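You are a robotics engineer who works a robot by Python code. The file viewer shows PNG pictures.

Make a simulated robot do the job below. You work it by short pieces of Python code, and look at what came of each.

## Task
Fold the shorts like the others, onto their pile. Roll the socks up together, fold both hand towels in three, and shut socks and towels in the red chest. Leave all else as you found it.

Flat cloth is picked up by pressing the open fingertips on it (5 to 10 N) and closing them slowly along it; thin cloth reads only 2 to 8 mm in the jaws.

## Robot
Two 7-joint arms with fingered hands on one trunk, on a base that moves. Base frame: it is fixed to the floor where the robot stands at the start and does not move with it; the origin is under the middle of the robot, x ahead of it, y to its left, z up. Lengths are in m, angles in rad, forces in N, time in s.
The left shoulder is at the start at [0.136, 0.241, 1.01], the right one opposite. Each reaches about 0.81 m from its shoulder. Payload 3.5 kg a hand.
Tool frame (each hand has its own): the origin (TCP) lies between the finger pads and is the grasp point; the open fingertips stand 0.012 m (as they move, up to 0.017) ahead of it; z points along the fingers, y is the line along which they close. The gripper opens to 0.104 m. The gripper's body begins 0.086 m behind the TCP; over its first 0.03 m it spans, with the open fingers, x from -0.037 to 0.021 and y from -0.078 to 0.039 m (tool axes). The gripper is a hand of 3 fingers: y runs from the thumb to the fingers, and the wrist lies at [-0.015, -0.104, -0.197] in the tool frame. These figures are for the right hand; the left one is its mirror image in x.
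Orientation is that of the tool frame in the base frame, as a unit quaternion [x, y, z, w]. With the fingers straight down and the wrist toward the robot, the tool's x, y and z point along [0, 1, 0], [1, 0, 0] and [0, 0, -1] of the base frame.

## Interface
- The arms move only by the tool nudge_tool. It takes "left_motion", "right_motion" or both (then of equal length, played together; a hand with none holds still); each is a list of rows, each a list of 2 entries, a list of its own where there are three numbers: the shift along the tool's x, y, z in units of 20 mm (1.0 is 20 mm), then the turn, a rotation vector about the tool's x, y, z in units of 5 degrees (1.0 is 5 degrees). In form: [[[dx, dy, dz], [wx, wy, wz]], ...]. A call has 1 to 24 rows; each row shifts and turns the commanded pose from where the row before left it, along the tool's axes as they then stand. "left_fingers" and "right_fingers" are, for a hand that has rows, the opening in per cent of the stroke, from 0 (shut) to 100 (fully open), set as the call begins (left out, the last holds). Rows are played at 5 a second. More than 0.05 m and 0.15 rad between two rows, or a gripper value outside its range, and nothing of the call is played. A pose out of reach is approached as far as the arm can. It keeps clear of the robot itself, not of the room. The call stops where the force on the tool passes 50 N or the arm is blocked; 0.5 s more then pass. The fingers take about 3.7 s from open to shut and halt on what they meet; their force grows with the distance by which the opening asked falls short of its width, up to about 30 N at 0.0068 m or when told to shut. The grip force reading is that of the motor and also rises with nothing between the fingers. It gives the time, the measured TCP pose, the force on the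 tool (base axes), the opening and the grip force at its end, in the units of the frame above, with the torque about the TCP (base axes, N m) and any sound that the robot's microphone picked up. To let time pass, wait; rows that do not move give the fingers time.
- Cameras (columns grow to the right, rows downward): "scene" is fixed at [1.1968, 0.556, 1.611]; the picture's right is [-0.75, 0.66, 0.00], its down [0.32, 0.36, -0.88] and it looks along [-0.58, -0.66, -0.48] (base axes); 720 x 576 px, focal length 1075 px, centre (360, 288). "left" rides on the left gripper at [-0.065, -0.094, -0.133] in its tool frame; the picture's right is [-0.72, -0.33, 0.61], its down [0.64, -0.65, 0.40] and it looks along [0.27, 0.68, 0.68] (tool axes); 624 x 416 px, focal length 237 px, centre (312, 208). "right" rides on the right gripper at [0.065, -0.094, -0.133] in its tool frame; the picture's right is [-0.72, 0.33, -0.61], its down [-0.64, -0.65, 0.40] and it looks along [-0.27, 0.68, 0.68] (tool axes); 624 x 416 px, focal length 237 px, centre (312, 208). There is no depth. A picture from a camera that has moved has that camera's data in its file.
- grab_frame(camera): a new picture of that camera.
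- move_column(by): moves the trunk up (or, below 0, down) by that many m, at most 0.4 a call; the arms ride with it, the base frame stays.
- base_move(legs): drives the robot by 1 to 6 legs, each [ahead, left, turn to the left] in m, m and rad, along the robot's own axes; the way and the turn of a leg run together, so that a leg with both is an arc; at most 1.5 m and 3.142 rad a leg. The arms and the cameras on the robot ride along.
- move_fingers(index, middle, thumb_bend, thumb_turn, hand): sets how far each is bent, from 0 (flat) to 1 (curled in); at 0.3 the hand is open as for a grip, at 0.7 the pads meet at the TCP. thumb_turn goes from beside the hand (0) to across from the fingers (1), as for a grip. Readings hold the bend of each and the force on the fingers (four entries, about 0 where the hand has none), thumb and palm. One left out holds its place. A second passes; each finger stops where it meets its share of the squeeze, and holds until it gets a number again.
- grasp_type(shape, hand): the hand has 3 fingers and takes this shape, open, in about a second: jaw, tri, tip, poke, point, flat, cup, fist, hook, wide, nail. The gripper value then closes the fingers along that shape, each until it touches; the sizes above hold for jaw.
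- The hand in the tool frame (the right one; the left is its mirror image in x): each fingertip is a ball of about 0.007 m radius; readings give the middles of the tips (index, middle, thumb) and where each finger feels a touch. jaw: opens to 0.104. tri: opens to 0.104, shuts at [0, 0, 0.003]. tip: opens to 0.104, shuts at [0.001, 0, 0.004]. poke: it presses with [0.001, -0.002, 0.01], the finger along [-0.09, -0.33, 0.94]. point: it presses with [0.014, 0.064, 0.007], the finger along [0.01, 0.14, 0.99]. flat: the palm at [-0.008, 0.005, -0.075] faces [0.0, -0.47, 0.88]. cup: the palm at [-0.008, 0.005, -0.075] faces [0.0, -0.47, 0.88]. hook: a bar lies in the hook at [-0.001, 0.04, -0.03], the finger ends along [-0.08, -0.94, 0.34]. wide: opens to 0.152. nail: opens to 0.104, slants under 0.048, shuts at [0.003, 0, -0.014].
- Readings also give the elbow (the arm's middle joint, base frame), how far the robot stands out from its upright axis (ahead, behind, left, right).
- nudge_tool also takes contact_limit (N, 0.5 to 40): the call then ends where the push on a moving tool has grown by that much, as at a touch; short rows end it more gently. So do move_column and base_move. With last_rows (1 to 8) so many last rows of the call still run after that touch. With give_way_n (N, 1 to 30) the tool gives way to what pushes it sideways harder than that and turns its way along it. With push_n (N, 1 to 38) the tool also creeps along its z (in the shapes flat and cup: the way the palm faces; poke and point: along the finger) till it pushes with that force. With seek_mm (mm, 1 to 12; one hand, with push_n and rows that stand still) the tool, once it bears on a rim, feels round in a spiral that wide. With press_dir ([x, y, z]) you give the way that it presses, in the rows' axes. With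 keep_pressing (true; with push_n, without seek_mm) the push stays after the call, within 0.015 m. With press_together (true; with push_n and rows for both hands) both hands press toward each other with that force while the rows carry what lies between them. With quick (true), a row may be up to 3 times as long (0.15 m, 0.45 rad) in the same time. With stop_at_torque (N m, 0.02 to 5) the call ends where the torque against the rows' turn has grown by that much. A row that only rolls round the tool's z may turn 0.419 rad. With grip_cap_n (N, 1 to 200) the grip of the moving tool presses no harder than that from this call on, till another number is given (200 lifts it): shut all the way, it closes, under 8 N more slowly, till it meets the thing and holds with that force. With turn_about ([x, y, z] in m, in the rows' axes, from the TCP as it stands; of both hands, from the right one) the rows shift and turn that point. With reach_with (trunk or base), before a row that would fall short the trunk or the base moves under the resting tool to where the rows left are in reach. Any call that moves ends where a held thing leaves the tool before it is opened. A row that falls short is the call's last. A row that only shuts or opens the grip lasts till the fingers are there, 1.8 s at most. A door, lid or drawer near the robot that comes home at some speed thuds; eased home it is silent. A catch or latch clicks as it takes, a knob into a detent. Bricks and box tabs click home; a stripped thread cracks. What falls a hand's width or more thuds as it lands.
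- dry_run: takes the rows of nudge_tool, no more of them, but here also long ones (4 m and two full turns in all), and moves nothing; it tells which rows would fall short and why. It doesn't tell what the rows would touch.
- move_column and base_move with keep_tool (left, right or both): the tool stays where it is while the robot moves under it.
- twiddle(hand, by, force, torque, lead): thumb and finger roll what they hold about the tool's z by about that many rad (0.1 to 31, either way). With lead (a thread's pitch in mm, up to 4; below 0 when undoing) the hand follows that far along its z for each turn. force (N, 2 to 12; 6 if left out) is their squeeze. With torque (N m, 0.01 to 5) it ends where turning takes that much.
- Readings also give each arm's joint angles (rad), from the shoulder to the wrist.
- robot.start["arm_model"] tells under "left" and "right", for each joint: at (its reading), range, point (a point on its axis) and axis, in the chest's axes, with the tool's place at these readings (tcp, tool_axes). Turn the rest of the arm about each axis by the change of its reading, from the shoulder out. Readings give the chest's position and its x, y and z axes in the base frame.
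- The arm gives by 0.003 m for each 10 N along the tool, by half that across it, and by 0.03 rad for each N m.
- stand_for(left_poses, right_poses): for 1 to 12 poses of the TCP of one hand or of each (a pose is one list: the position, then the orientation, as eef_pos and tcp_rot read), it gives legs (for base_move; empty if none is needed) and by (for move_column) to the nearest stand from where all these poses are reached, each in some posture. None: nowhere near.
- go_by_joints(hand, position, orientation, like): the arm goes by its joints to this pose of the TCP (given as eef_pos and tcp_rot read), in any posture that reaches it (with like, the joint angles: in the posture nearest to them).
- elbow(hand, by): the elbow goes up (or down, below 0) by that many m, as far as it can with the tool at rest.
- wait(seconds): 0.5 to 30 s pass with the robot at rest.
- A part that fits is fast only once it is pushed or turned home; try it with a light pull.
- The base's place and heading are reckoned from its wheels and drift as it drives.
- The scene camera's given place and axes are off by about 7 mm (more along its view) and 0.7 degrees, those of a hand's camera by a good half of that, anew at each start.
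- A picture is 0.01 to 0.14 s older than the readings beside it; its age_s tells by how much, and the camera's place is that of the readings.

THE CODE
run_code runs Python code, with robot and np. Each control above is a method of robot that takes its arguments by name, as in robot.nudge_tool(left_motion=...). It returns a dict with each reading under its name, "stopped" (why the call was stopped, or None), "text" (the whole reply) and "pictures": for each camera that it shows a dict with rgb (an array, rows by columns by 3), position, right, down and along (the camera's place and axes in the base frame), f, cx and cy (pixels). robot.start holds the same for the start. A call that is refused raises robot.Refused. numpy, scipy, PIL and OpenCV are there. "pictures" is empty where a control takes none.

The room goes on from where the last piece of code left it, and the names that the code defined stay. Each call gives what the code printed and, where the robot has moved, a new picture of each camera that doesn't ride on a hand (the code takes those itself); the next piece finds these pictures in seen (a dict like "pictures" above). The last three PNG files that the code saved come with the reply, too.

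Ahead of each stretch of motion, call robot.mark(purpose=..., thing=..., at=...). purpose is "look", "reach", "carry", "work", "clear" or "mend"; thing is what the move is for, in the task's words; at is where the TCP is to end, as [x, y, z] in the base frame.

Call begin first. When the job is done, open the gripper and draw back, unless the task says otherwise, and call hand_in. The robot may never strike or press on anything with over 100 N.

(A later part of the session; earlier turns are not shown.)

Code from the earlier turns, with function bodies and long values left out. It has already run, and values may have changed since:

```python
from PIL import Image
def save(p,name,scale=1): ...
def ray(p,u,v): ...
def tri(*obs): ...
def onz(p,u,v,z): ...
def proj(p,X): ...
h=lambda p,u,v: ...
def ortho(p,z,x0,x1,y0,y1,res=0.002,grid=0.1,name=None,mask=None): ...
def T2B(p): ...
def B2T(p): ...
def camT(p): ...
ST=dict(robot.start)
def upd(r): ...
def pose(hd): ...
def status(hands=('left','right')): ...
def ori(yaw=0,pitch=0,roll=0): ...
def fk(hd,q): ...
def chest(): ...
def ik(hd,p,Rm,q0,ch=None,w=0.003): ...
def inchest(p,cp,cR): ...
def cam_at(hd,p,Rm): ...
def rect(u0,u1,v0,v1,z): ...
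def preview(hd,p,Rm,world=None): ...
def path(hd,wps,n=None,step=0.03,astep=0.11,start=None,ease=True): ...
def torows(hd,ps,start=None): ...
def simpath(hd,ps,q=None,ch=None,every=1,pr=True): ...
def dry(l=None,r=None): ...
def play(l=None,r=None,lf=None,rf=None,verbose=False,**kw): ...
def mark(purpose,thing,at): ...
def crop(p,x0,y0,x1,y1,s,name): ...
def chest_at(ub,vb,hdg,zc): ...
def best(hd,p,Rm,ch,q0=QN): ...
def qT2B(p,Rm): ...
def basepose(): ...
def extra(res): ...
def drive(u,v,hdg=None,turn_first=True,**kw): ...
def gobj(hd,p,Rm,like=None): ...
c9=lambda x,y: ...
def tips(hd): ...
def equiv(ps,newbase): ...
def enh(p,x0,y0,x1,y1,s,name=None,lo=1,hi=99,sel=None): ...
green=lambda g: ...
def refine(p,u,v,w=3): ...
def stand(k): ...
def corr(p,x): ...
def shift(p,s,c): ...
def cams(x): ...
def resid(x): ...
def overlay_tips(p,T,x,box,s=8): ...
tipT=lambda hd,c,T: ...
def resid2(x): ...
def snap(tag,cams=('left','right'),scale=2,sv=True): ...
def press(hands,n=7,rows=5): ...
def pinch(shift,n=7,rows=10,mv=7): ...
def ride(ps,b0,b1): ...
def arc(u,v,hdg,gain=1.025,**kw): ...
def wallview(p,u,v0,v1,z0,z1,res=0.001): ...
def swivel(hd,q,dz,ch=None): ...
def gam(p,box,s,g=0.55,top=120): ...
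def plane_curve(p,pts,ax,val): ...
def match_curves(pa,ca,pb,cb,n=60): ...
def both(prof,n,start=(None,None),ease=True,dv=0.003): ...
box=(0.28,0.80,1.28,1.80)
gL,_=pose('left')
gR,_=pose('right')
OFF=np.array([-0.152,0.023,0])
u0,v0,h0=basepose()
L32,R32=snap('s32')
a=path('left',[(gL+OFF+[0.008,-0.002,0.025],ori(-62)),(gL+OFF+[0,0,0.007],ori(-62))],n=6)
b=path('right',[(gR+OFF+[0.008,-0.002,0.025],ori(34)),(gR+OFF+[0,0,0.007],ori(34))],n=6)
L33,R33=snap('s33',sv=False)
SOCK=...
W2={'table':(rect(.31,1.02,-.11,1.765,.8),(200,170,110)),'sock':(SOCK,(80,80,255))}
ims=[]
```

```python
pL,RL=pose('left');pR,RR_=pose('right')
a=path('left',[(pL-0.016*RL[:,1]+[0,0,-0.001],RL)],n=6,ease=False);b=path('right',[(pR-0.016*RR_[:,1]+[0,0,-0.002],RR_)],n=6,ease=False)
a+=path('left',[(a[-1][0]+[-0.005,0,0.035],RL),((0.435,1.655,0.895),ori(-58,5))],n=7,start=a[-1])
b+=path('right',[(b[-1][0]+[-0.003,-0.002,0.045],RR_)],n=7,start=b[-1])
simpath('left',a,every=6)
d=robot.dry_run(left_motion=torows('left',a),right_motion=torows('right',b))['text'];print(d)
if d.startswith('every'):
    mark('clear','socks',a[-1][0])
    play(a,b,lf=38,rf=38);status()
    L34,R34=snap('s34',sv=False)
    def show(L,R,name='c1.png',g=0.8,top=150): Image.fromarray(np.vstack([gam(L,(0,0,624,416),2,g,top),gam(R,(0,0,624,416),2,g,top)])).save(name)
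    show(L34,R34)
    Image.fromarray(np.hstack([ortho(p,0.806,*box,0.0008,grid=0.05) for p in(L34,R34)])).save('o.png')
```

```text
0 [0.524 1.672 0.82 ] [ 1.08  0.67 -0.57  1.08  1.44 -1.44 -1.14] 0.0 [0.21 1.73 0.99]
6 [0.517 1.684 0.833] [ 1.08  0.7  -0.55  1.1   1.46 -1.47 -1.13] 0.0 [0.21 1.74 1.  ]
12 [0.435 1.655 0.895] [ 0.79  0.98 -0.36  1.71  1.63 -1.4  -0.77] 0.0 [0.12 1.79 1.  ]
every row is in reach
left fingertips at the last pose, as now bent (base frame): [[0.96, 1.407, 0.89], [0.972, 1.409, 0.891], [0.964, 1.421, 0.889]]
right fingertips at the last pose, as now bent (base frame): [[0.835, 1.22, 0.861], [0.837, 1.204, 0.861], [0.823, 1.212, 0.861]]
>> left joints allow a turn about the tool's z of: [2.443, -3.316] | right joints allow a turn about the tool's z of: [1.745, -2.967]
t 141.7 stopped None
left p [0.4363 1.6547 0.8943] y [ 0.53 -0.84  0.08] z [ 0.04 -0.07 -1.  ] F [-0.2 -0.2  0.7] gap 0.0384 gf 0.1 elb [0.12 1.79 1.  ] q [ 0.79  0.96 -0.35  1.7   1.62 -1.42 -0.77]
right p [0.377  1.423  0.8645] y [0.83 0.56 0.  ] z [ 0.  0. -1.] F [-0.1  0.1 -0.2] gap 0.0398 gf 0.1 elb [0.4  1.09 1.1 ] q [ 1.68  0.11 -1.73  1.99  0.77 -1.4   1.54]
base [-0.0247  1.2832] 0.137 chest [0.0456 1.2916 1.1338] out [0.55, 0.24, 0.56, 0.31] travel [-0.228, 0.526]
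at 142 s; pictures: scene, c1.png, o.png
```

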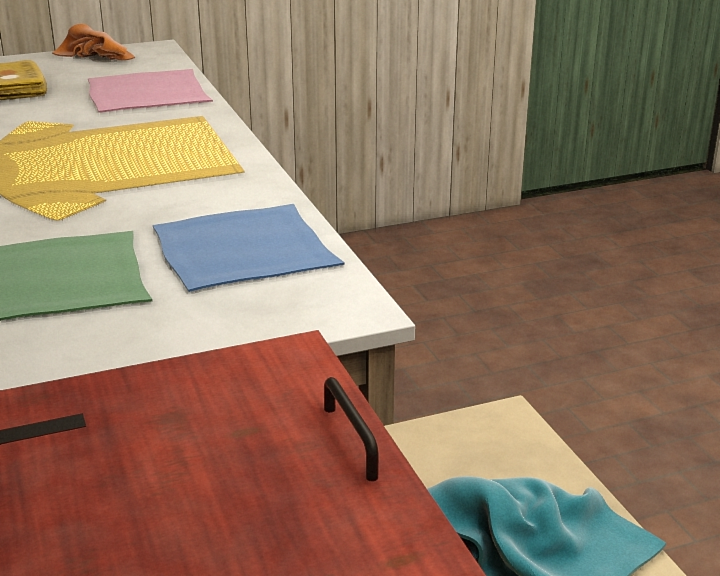

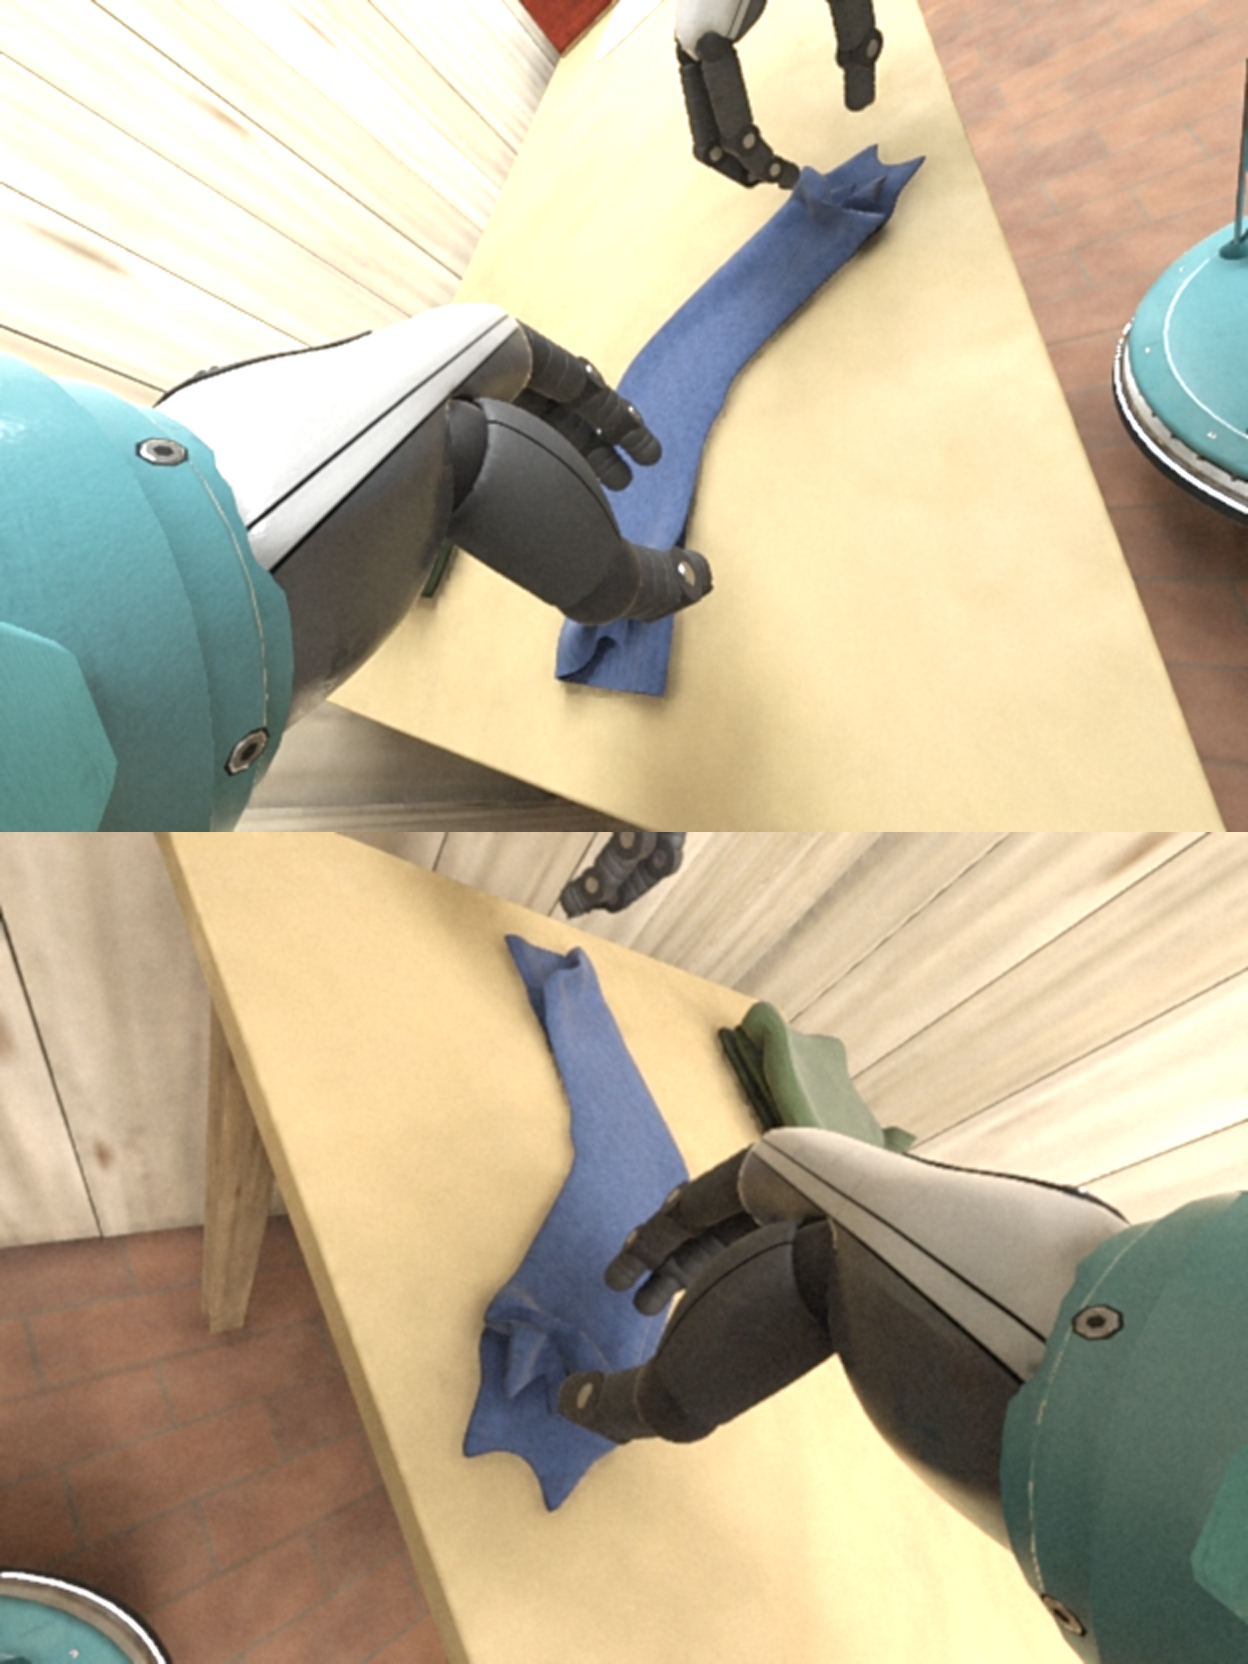

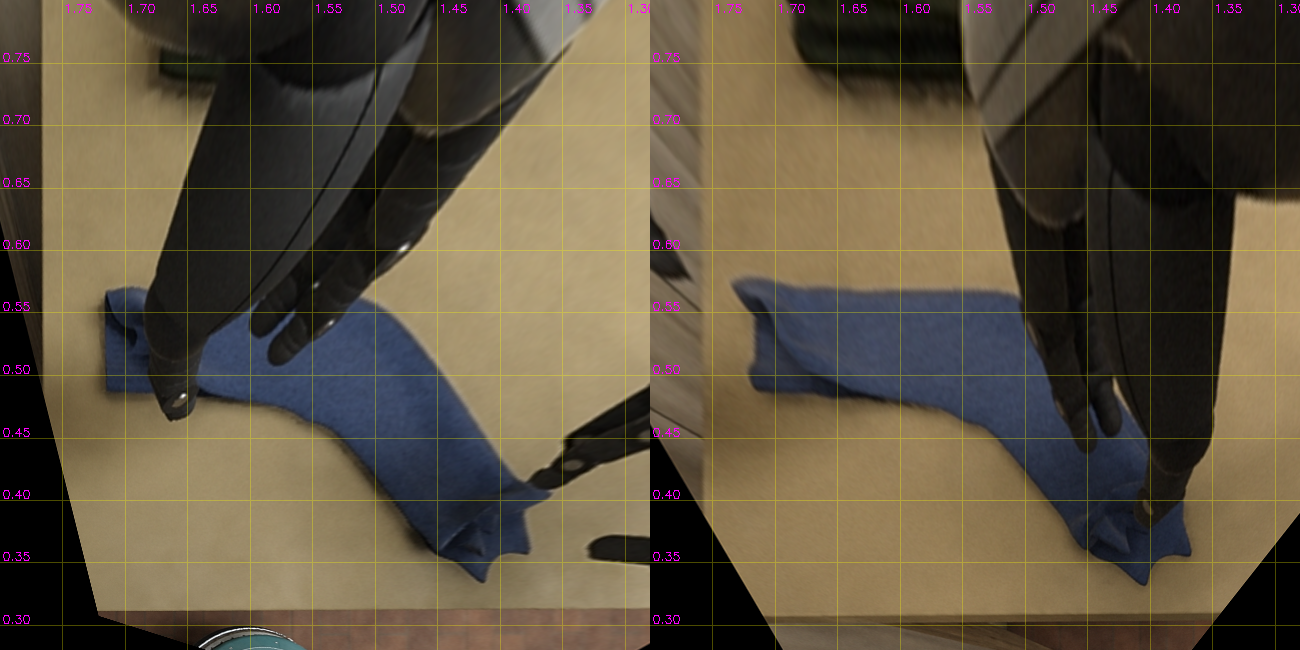

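```python
NB=(-0.05,1.33,20);ch=chest_at(*NB,1.133)
ql=swivel('left',np.array(ST['left_joint angles']),-0.075)
print(ik('left',*pose('left'),ql)[2],ik('left',*pose('left'),ql,ch),ik('right',*pose('right'),np.array(ST['right_joint angles']),ch))
dF=np.array([np.cos(np.radians(35)),np.sin(np.radians(35)),0]);N0=np.array([0.355,1.393,0])
PF=lambda s,z:N0+s*dF+[0,0,z]
q=np.array(ST['right_joint angles'])
for s,z,pt in[(0.04,0.815,0),(0.08,0.84,-30),(0.11,0.83,-60)]:
    q,e,el=ik('right',PF(s,z),ori(35,pt),q,ch);print(q.round(2),round(e,4),el)
```

```text
[0.165  1.7075 0.9216] (array([ 0.9903,  0.2187, -0.1974,  1.4755,  1.0422, -1.7995, -0.8464]), np.float64(3.596807440499038e-05), array([0.1501, 1.7226, 0.939 ])) (array([ 1.7033,  0.5478, -1.7649,  2.3097,  0.7108, -1.4506,  1.6227]), np.float64(3.334546193537631e-05), array([0.4207, 1.1038, 1.1028]))
[ 1.62  0.58 -1.86  2.24  0.56 -1.34  1.6 ] 0.0 [0.4161 1.0929 1.078 ]
[ 1.62  0.39 -1.58  1.65  1.31 -1.45  1.01] 0.0001 [0.4196 1.1525 1.0828]
[ 1.56 -0.18 -1.49  0.38  1.5  -1.8   0.31] 0.0009 [0.3606 1.3107 1.0679]
at 142 s; pictures: none, as the robot has not moved
```

```python
mark('reach','socks',PF(0.04,0.815))
res=upd(robot.elbow(hand='left',by=-0.075));extra(res);status(('left',))
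res=arc(-0.03,1.335,22,keep_tool='both');status()
L35,R35=snap('s35',sv=False)
Image.fromarray(np.hstack([ortho(p,0.806,0.28,0.6,1.3,1.62,0.0005,grid=0.05) for p in(L35,R35)])).save('o.png')
Image.fromarray(np.hstack([gam(L35,(340,10,490,160),4,0.8,150),gam(R35,(200,190,350,340),4,0.8,120)])).save('c1.png')
```

```text
t 142.9 stopped None
left p [0.4359 1.6548 0.8943] y [ 0.53 -0.84  0.09] z [ 0.04 -0.07 -1.  ] F [-0.9 -0.4  0.1] gap 0.0384 gf 0.0 elb [0.15 1.72 0.93] q [ 0.71  0.61  0.06  1.7   1.29 -1.8  -0.81]
base [-0.0247  1.2833] 0.137 chest [0.0453 1.2917 1.1335] out [0.55, 0.24, 0.49, 0.31] travel [-0.228, 0.526]
legs [[0.008436833052740629, 0.0527674299209332, 0.24688790204786387]]
t 145.6 stopped None
left p [0.4377 1.6526 0.8946] y [ 0.53 -0.84  0.08] z [ 0.04 -0.07 -1.  ] F [-0.5  0.   0.2] gap 0.0384 gf 0.1 elb [0.15 1.74 0.94] q [ 0.97  0.27 -0.31  1.53  1.13 -1.74 -0.78]
right p [0.3787 1.4212 0.8645] y [0.83 0.56 0.  ] z [ 0.  0. -1.] F [-0.1  0.3 -0.1] gap 0.0398 gf 0.2 elb [0.44 1.11 1.1 ] q [ 1.69  0.57 -1.79  2.39  0.69 -1.51  1.7 ]
base [-0.0272  1.3367] 0.385 chest [0.037  1.3602 1.1334] out [0.6, 0.24, 0.38, 0.44] travel [-0.227, 0.527]
at 146 s; pictures: scene, o.png, c1.png
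```

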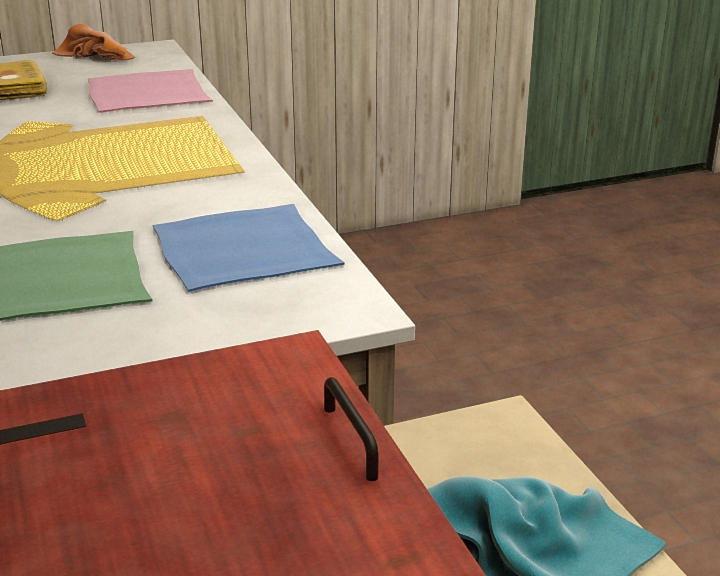

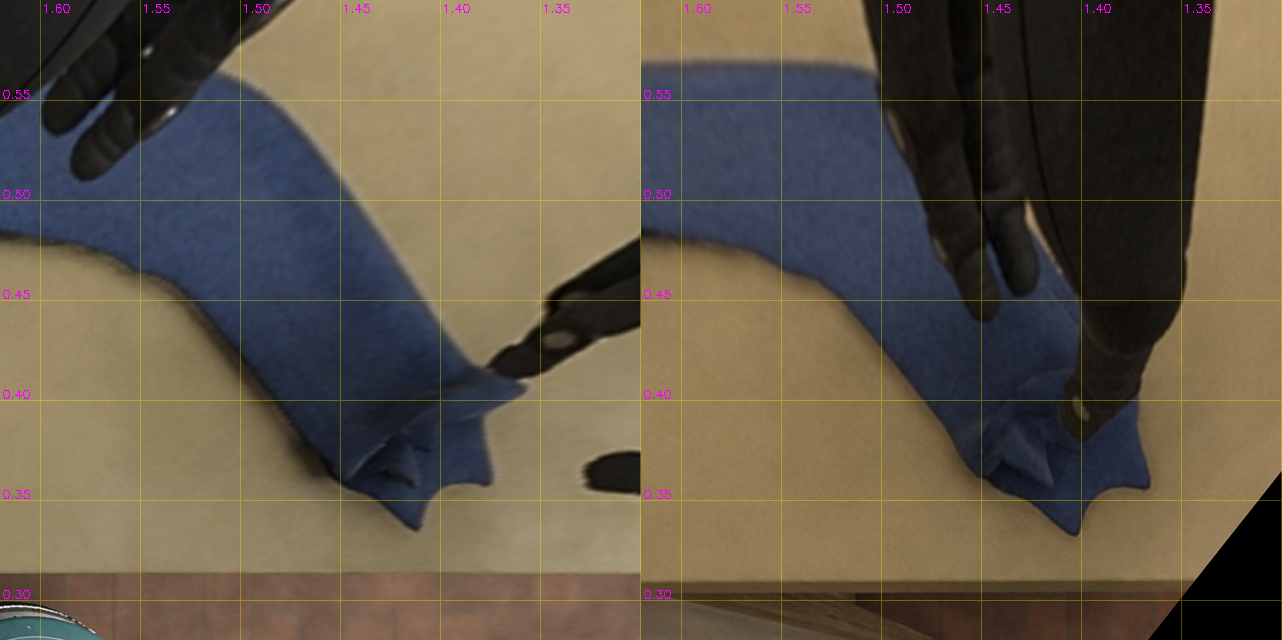

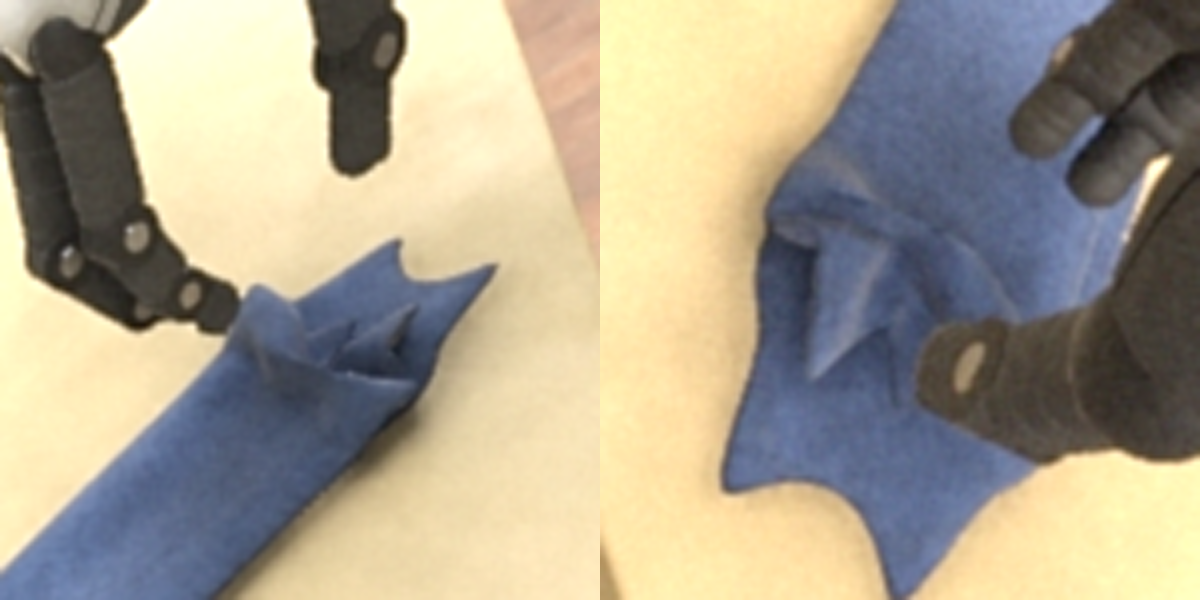

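```python
b=path('right',[((0.393,1.421,0.845),ori(36)),((0.393,1.421,0.821),ori(36))],n=5)
play(r=b,rf=50);press(('right',),6,5);status(('right',))
mark('work','socks',PF(0.11,0.835))
pinch({'right':0.021},6,rows=11,mv=8);status(('right',));print(ST['right_fingertips'])
def side(tag,bl=(320,0,500,180),br=(200,170,380,350),s=4):
    l,r=snap(tag,sv=False)
    Image.fromarray(np.hstack([gam(l,bl,s,0.8,150),gam(r,br,s,0.8,120)])).save(tag+'.png');return l,r
L36,R36=side('s36')
```

```text
>> right joints allow a turn about the tool's z of: [1.571, -1.047]
>> right joints allow a turn about the tool's z of: [1.571, -1.047]
t 148.4 stopped None
right p [0.3932 1.4214 0.8151] y [0.81 0.59 0.01] z [ 0.01  0.   -1.  ] F [-0.5 -0.7  4.1] gap 0.0513 gf 0.2 elb [0.44 1.1  1.07] q [ 1.58  0.6  -1.86  2.3   0.53 -1.39  1.64]
base [-0.0272  1.3368] 0.385 chest [0.0364 1.3604 1.1335] out [0.6, 0.24, 0.38, 0.46] travel [-0.227, 0.527]
>> right joints allow a turn about the tool's z of: [1.571, -0.873]
t 151.1 stopped None
right p [0.4099 1.4339 0.8155] y [0.81 0.59 0.01] z [ 0.01  0.   -1.  ] F [ 0.7 -0.7  6.1] gap 0.0 gf 30.1 elb [0.44 1.11 1.08] q [ 1.59  0.59 -1.84  2.22  0.56 -1.34  1.59]
base [-0.0272  1.3368] 0.385 chest [0.0363 1.3603 1.1335] out [0.6, 0.24, 0.38, 0.45] travel [-0.227, 0.527]
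[[0.0073, 0.0041, 0.0049], [-0.0096, 0.0053, 0.0039], [0.0013, -0.0098, 0.0032]]
at 151 s; pictures: scene, s36.png
```

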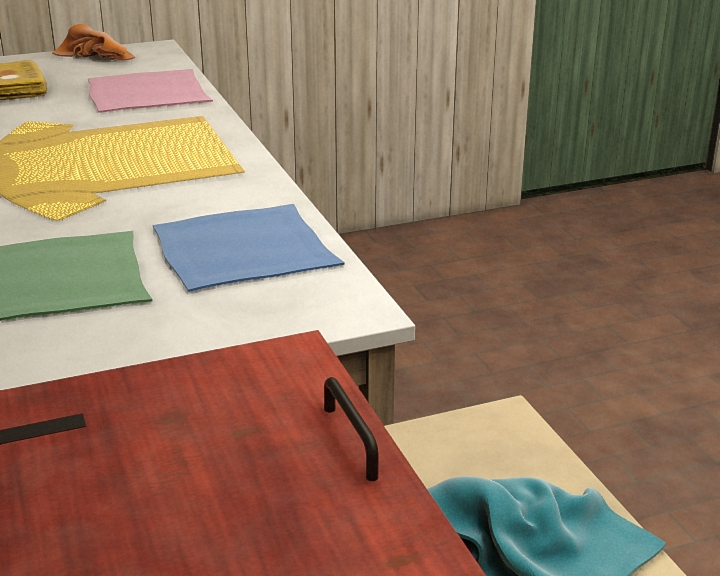

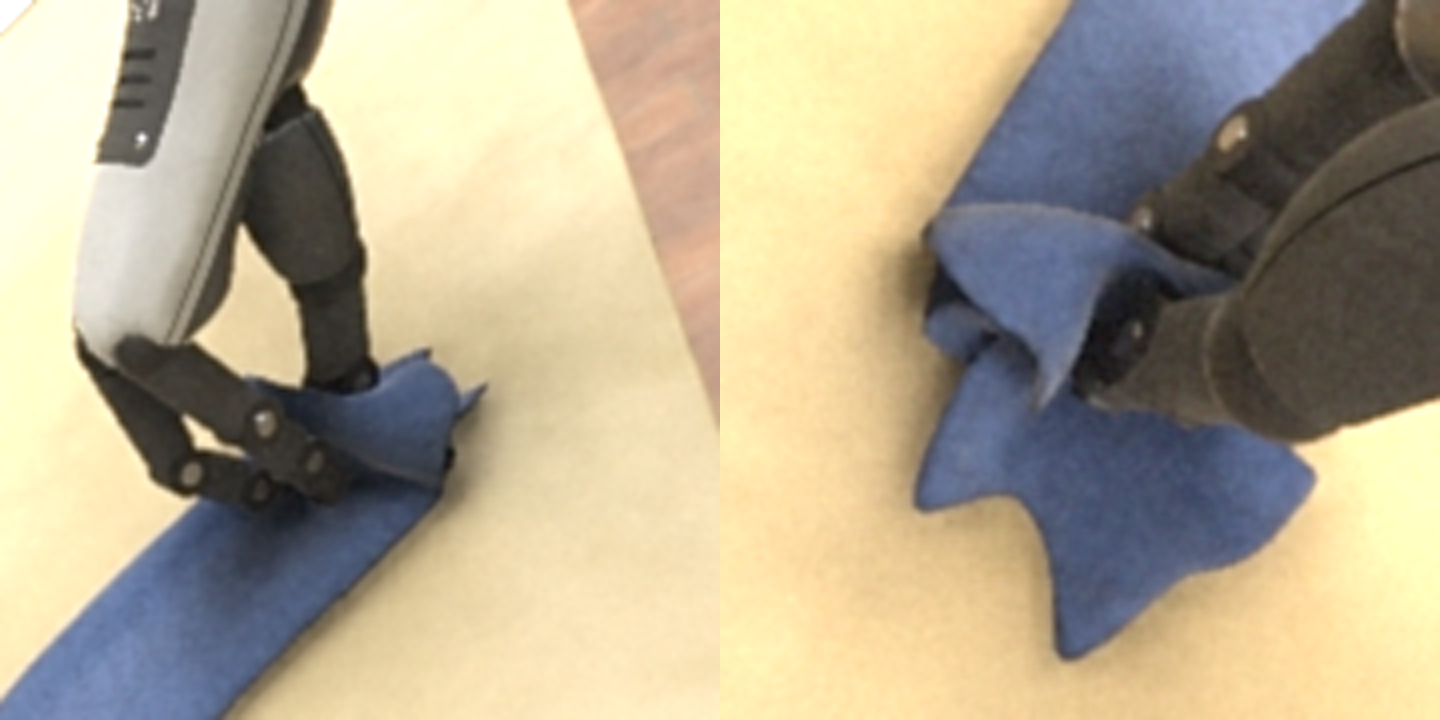

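```python
b=path('right',[(PF(0.07,0.832),ori(36,-10)),(PF(0.088,0.85),ori(36,-30))],n=6)
play(r=b);status(('right',))
L37,R37=side('s37')
```

```text
>> right joints allow a turn about the tool's z of: [1.92, -2.094]
t 153.1 stopped None
right p [0.4265 1.443  0.8473] y [ 0.7   0.51 -0.5 ] z [-0.41 -0.3  -0.86] F [ 0.1 -0.2  0.4] gap 0.0 gf 30.1 elb [0.45 1.16 1.11] q [ 1.71  0.43 -1.7   1.72  1.4  -1.37  1.08]
base [-0.0272  1.3368] 0.385 chest [0.0362 1.3605 1.1342] out [0.6, 0.24, 0.38, 0.4] travel [-0.227, 0.527]
at 153 s; pictures: scene, s37.png
```

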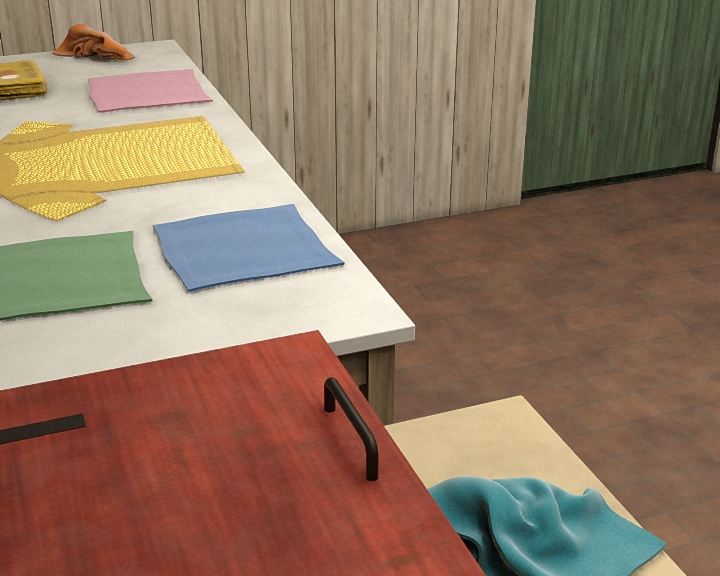

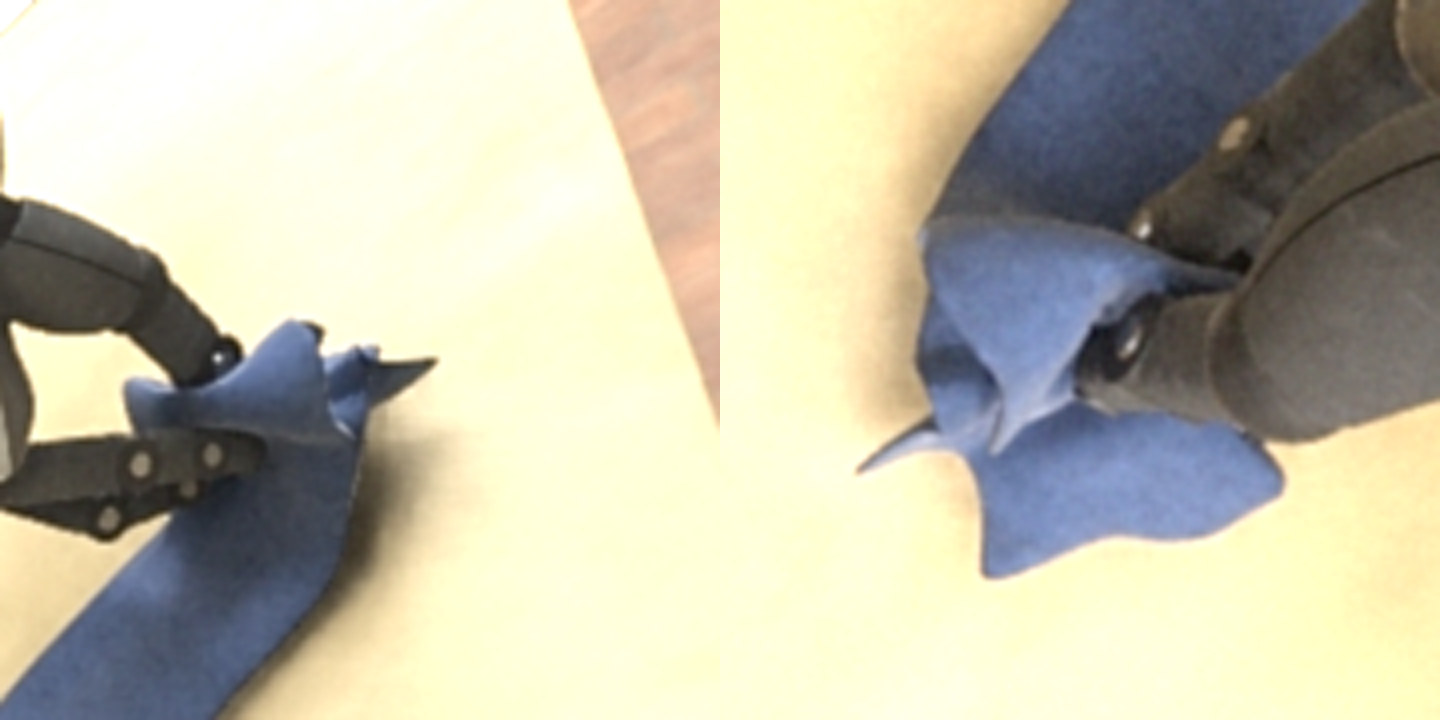

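```python
b=path('right',[(PF(0.115,0.852),ori(37,-42)),(PF(0.14,0.838),ori(38,-52))],n=6)
simpath('right',b,every=5)
d=robot.dry_run(right_motion=torows('right',b))['text'];print(d)
if d.startswith('every'):
    play(r=b);status(('right',))
    L38,R38=side('s38',bl=(290,30,470,210))
    Image.fromarray(np.hstack([ortho(p,0.806,0.28,0.7,1.3,1.78,0.0007,grid=0.05) for p in(L38,R38)])).save('o.png')
```

```text
0 [0.432 1.447 0.85 ] [ 1.71  0.39 -1.69  1.64  1.45 -1.4   1.01] 0.0 [0.45 1.17 1.11]
5 [0.47  1.473 0.838] [ 1.63  0.02 -1.67  0.78  1.67 -1.64  0.48] 0.0 [0.41 1.28 1.09]
every row is in reach
right fingertips at the last pose, as now bent (base frame): [[0.934, 1.235, 0.832], [0.94, 1.223, 0.831], [0.928, 1.227, 0.843]]
>> right joints allow a turn about the tool's z of: [0.698, -0.698]
t 158.3 stopped None
right p [0.4698 1.4738 0.8384] y [ 0.48  0.38 -0.79] z [-0.62 -0.48 -0.61] F [ 0.3 -0.4  0.5] gap 0.0 gf 30.2 elb [0.41 1.28 1.09] q [ 1.63  0.02 -1.66  0.78  1.67 -1.64  0.48]
base [-0.0272  1.3368] 0.385 chest [0.0364 1.3605 1.1341] out [0.66, 0.24, 0.38, 0.3] travel [-0.227, 0.527]
at 158 s; pictures: scene, s38.png, o.png
```

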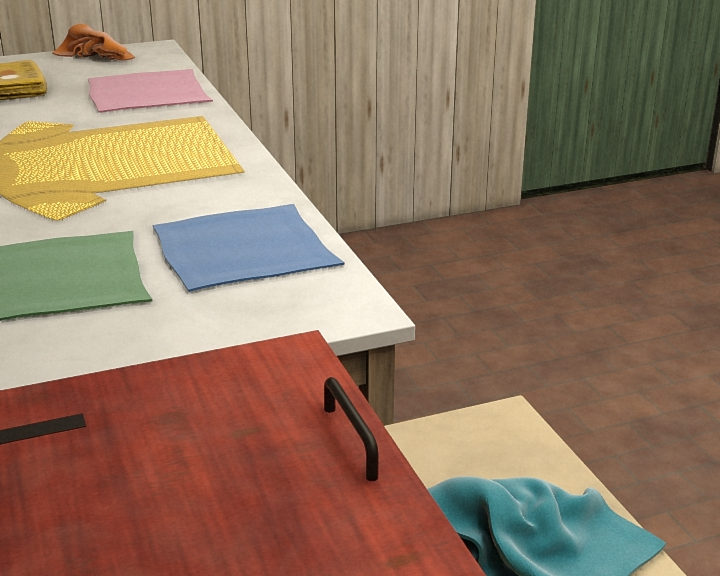

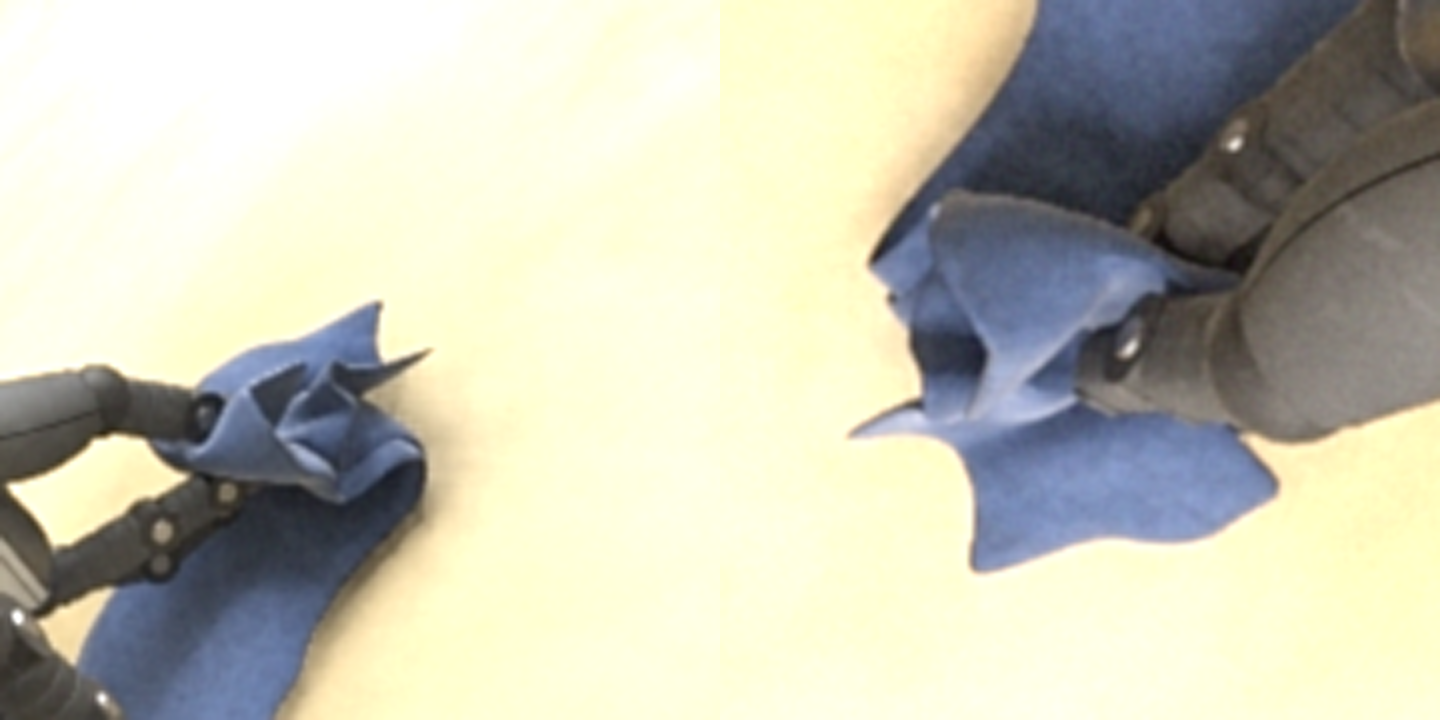

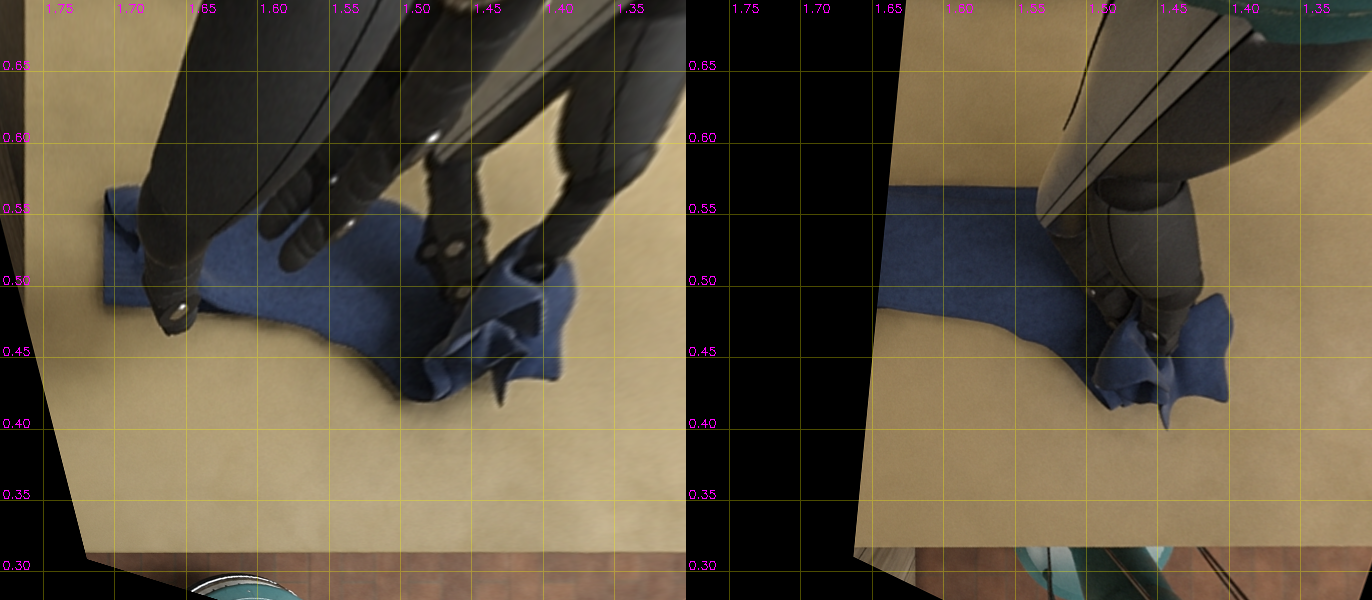

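```python
b=path('right',[(PF(0.164,0.843),ori(39,-36))],n=6,ease=False)
b+=path('right',[(PF(0.168,0.875),ori(40,-22)),(PF(0.14,0.915),ori(42,-5))],n=6,start=b[-1])
d=robot.dry_run(right_motion=torows('right',b))['text'];print(d)
if d.startswith('every'):
    mark('clear','socks',b[-1][0])
    play(r=b,rf=48);status(('right',))
    L39,R39=side('s39',bl=(290,30,470,210),br=(170,200,350,380))
    Image.fromarray(np.hstack([ortho(p,0.82,0.28,0.7,1.3,1.78,0.0007,grid=0.05) for p in(L39,R39)])).save('o.png')
```

```text
every row is in reach
right fingertips at the last pose, as now bent (base frame): [[0.938, 1.237, 0.91], [0.945, 1.225, 0.91], [0.927, 1.226, 0.912]]
>> right joints allow a turn about the tool's z of: [2.618, -2.618]
t 164.3 stopped None
right p [0.47   1.4726 0.9153] y [ 0.74  0.67 -0.08] z [-0.06 -0.06 -1.  ] F [0.2 0.2 0.4] gap 0.05 gf 0.0 elb [0.45 1.13 1.15] q [ 1.85  0.54 -1.7   1.95  1.09 -1.22  1.18]
base [-0.0272  1.3368] 0.385 chest [0.0367 1.3606 1.1331] out [0.6, 0.24, 0.38, 0.43] travel [-0.227, 0.527]
at 164 s; pictures: scene, s39.png, o.png
```

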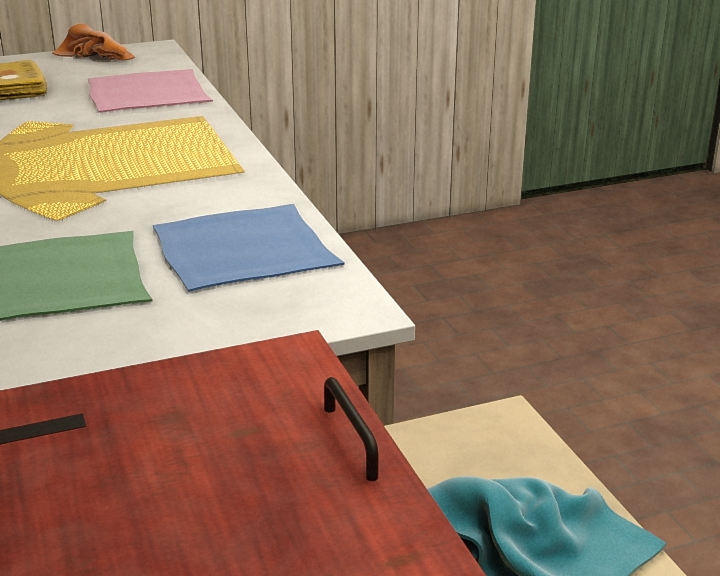

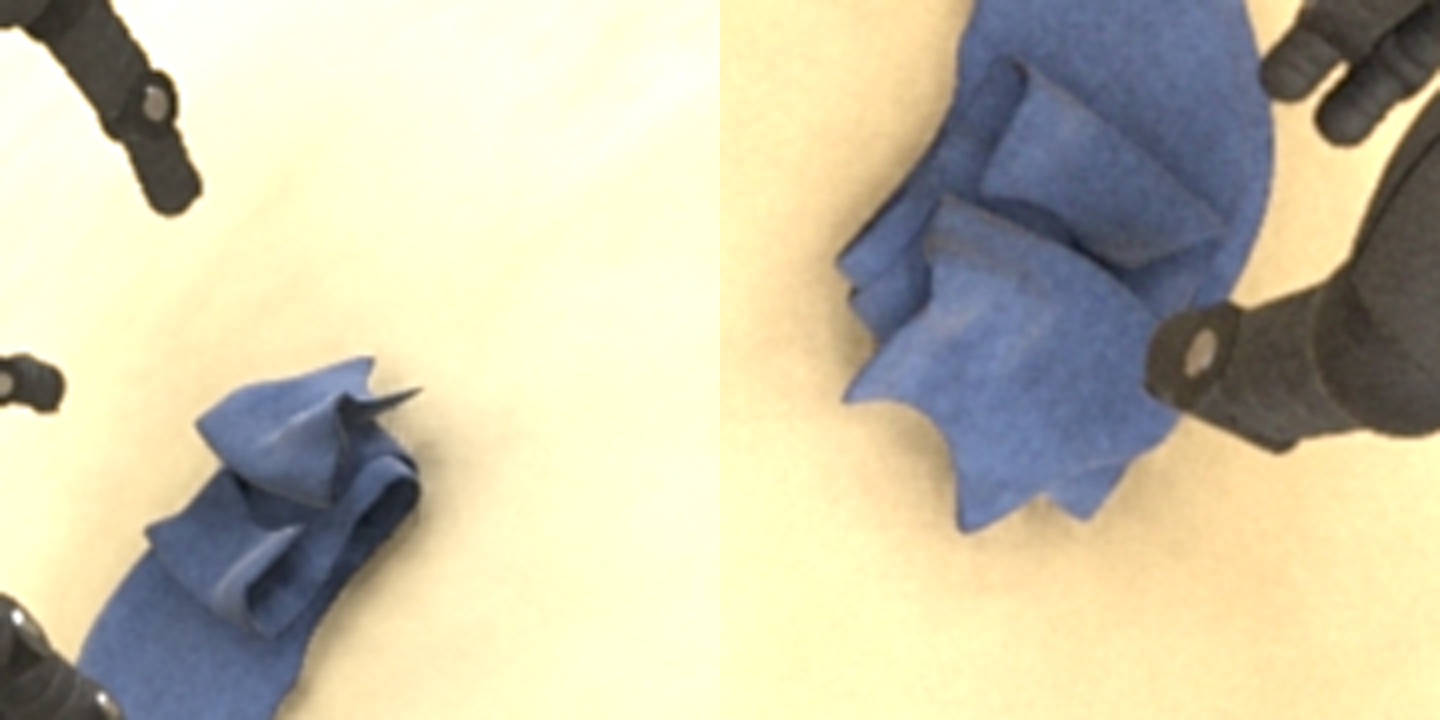

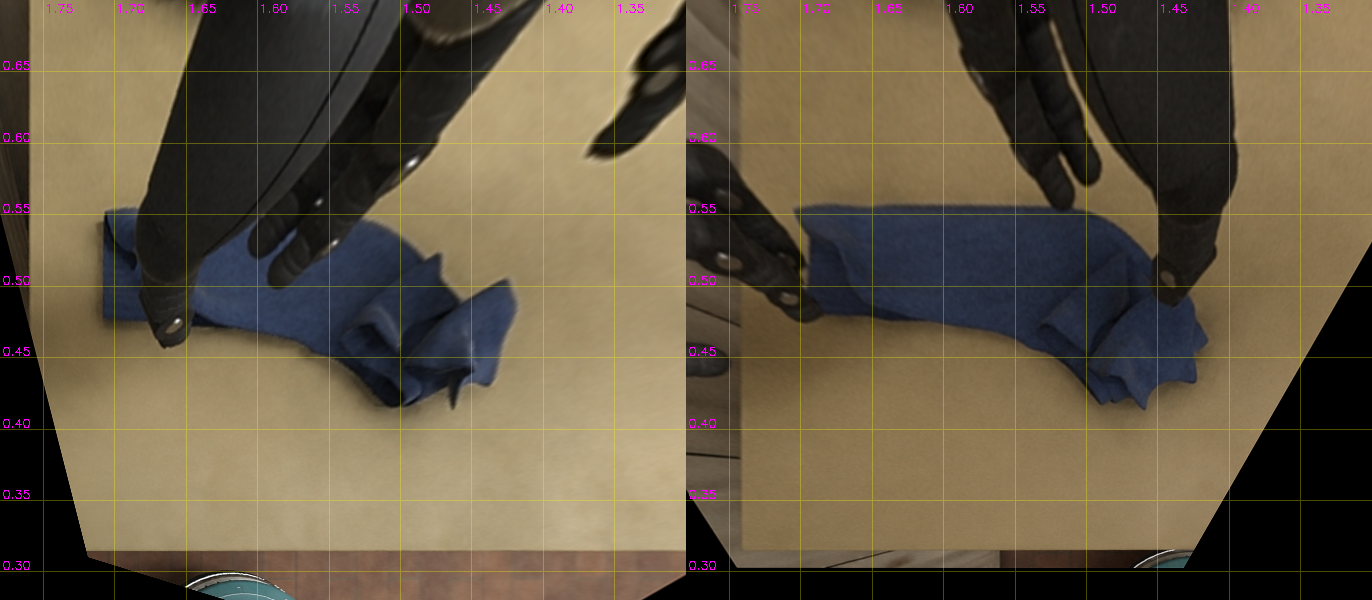

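```python
nF=np.array([-dF[1],dF[0],0])
def sn(X): X=np.asarray(X)-N0;return np.array([X@dF,X@nF,X[2]]).round(4)
cl=lambda x,y:(L39,290+x/4,30+y/4);cr=lambda x,y:(R39,170+(x-720)/4,200+y/4)
for nm,a_,b_ in[('A tip in',(422,388),(845,402)),('A tip out',(373,357),(965,533)),('A fold in',(335,503),(945,197)),('B fold in',(240,618),(1015,58)),('B tip',(303,522),(985,185)),('B fold out',(147,530),(1225,228)),('loop in',(415,475),(838,263)),('loop in A',(418,462),(850,295))]:
    x,e=tri(cl(*a_),cr(*b_));print(nm,x,sn(x),e)
Image.fromarray(np.hstack([gam(L39,(315,105,405,195),8,0.9,140),gam(R39,(192,205,312,335),6,0.9,120)[:720]])).save('c1.png')
```

```text
A tip in [0.4148 1.459  0.8169] [0.0868 0.0198 0.8169] [0.0003, 0.0003]
A tip out [0.4366 1.4215 0.8081] [ 0.0832 -0.0235  0.8081] [0.0003, 0.0003]
A fold in [0.4427 1.4991 0.8222] [0.1327 0.0366 0.8222] [0.001, 0.001]
B fold in [0.4713 1.5335 0.8231] [0.1759 0.0484 0.8231] [0.0014, 0.0014]
B tip [0.4543 1.5004 0.8207] [0.1429 0.0311 0.8207] [0.0006, 0.0006]
B fold out [0.5221 1.4739 0.8208] [ 0.1833 -0.0295  0.8208] [0.0009, 0.0009]
loop in [0.4197 1.4903 0.8123] [0.1088 0.0426 0.8123] [0.0003, 0.0003]
loop in A [0.4207 1.4823 0.8095] [0.1051 0.0355 0.8095] [0.0006, 0.0006]
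at 164 s; pictures: c1.png
```

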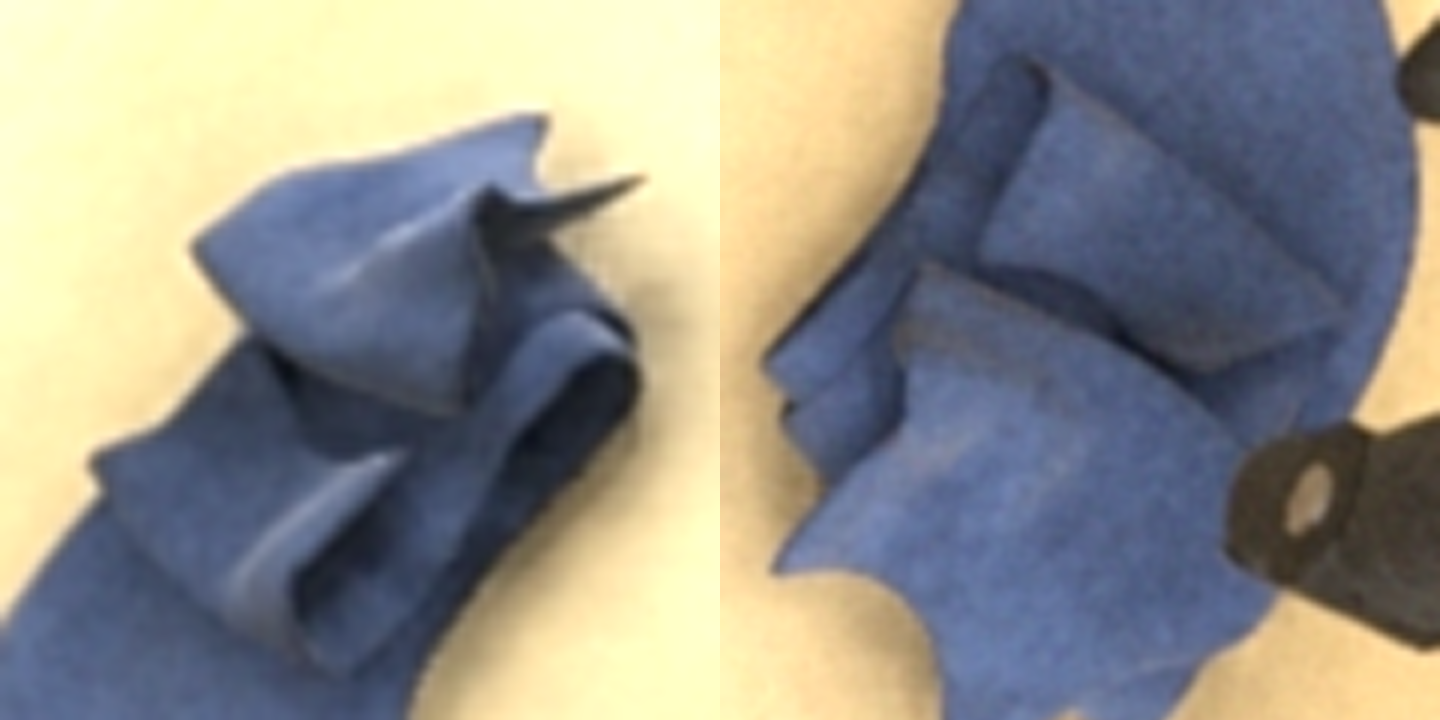

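```python
status()
```

```text
(p, z, x0, x1, y0, y1, res=0.002, grid=0.1, name=None, mask=None)
t 164.3 stopped None
left p [0.4374 1.6528 0.8947] y [ 0.53 -0.84  0.08] z [ 0.04 -0.07 -1.  ] F [-0.3 -0.2  0. ] gap 0.0384 gf 0.0 elb [0.15 1.74 0.94] q [ 0.97  0.27 -0.31  1.53  1.13 -1.74 -0.78]
right p [0.47   1.4726 0.9153] y [ 0.74  0.67 -0.08] z [-0.06 -0.06 -1.  ] F [0.2 0.2 0.4] gap 0.05 gf 0.0 elb [0.45 1.13 1.15] q [ 1.85  0.54 -1.7   1.95  1.09 -1.22  1.18]
base [-0.0272  1.3368] 0.385 chest [0.0367 1.3606 1.1331] out [0.6, 0.24, 0.38, 0.43] travel [-0.227, 0.527]
at 164 s; pictures: none, as the robot has not moved
```

```python
o=snap('s40')
print(type(o))
```

```text
<class 'list'>
at 164 s; pictures: s40_l.png, s40_r.png
```

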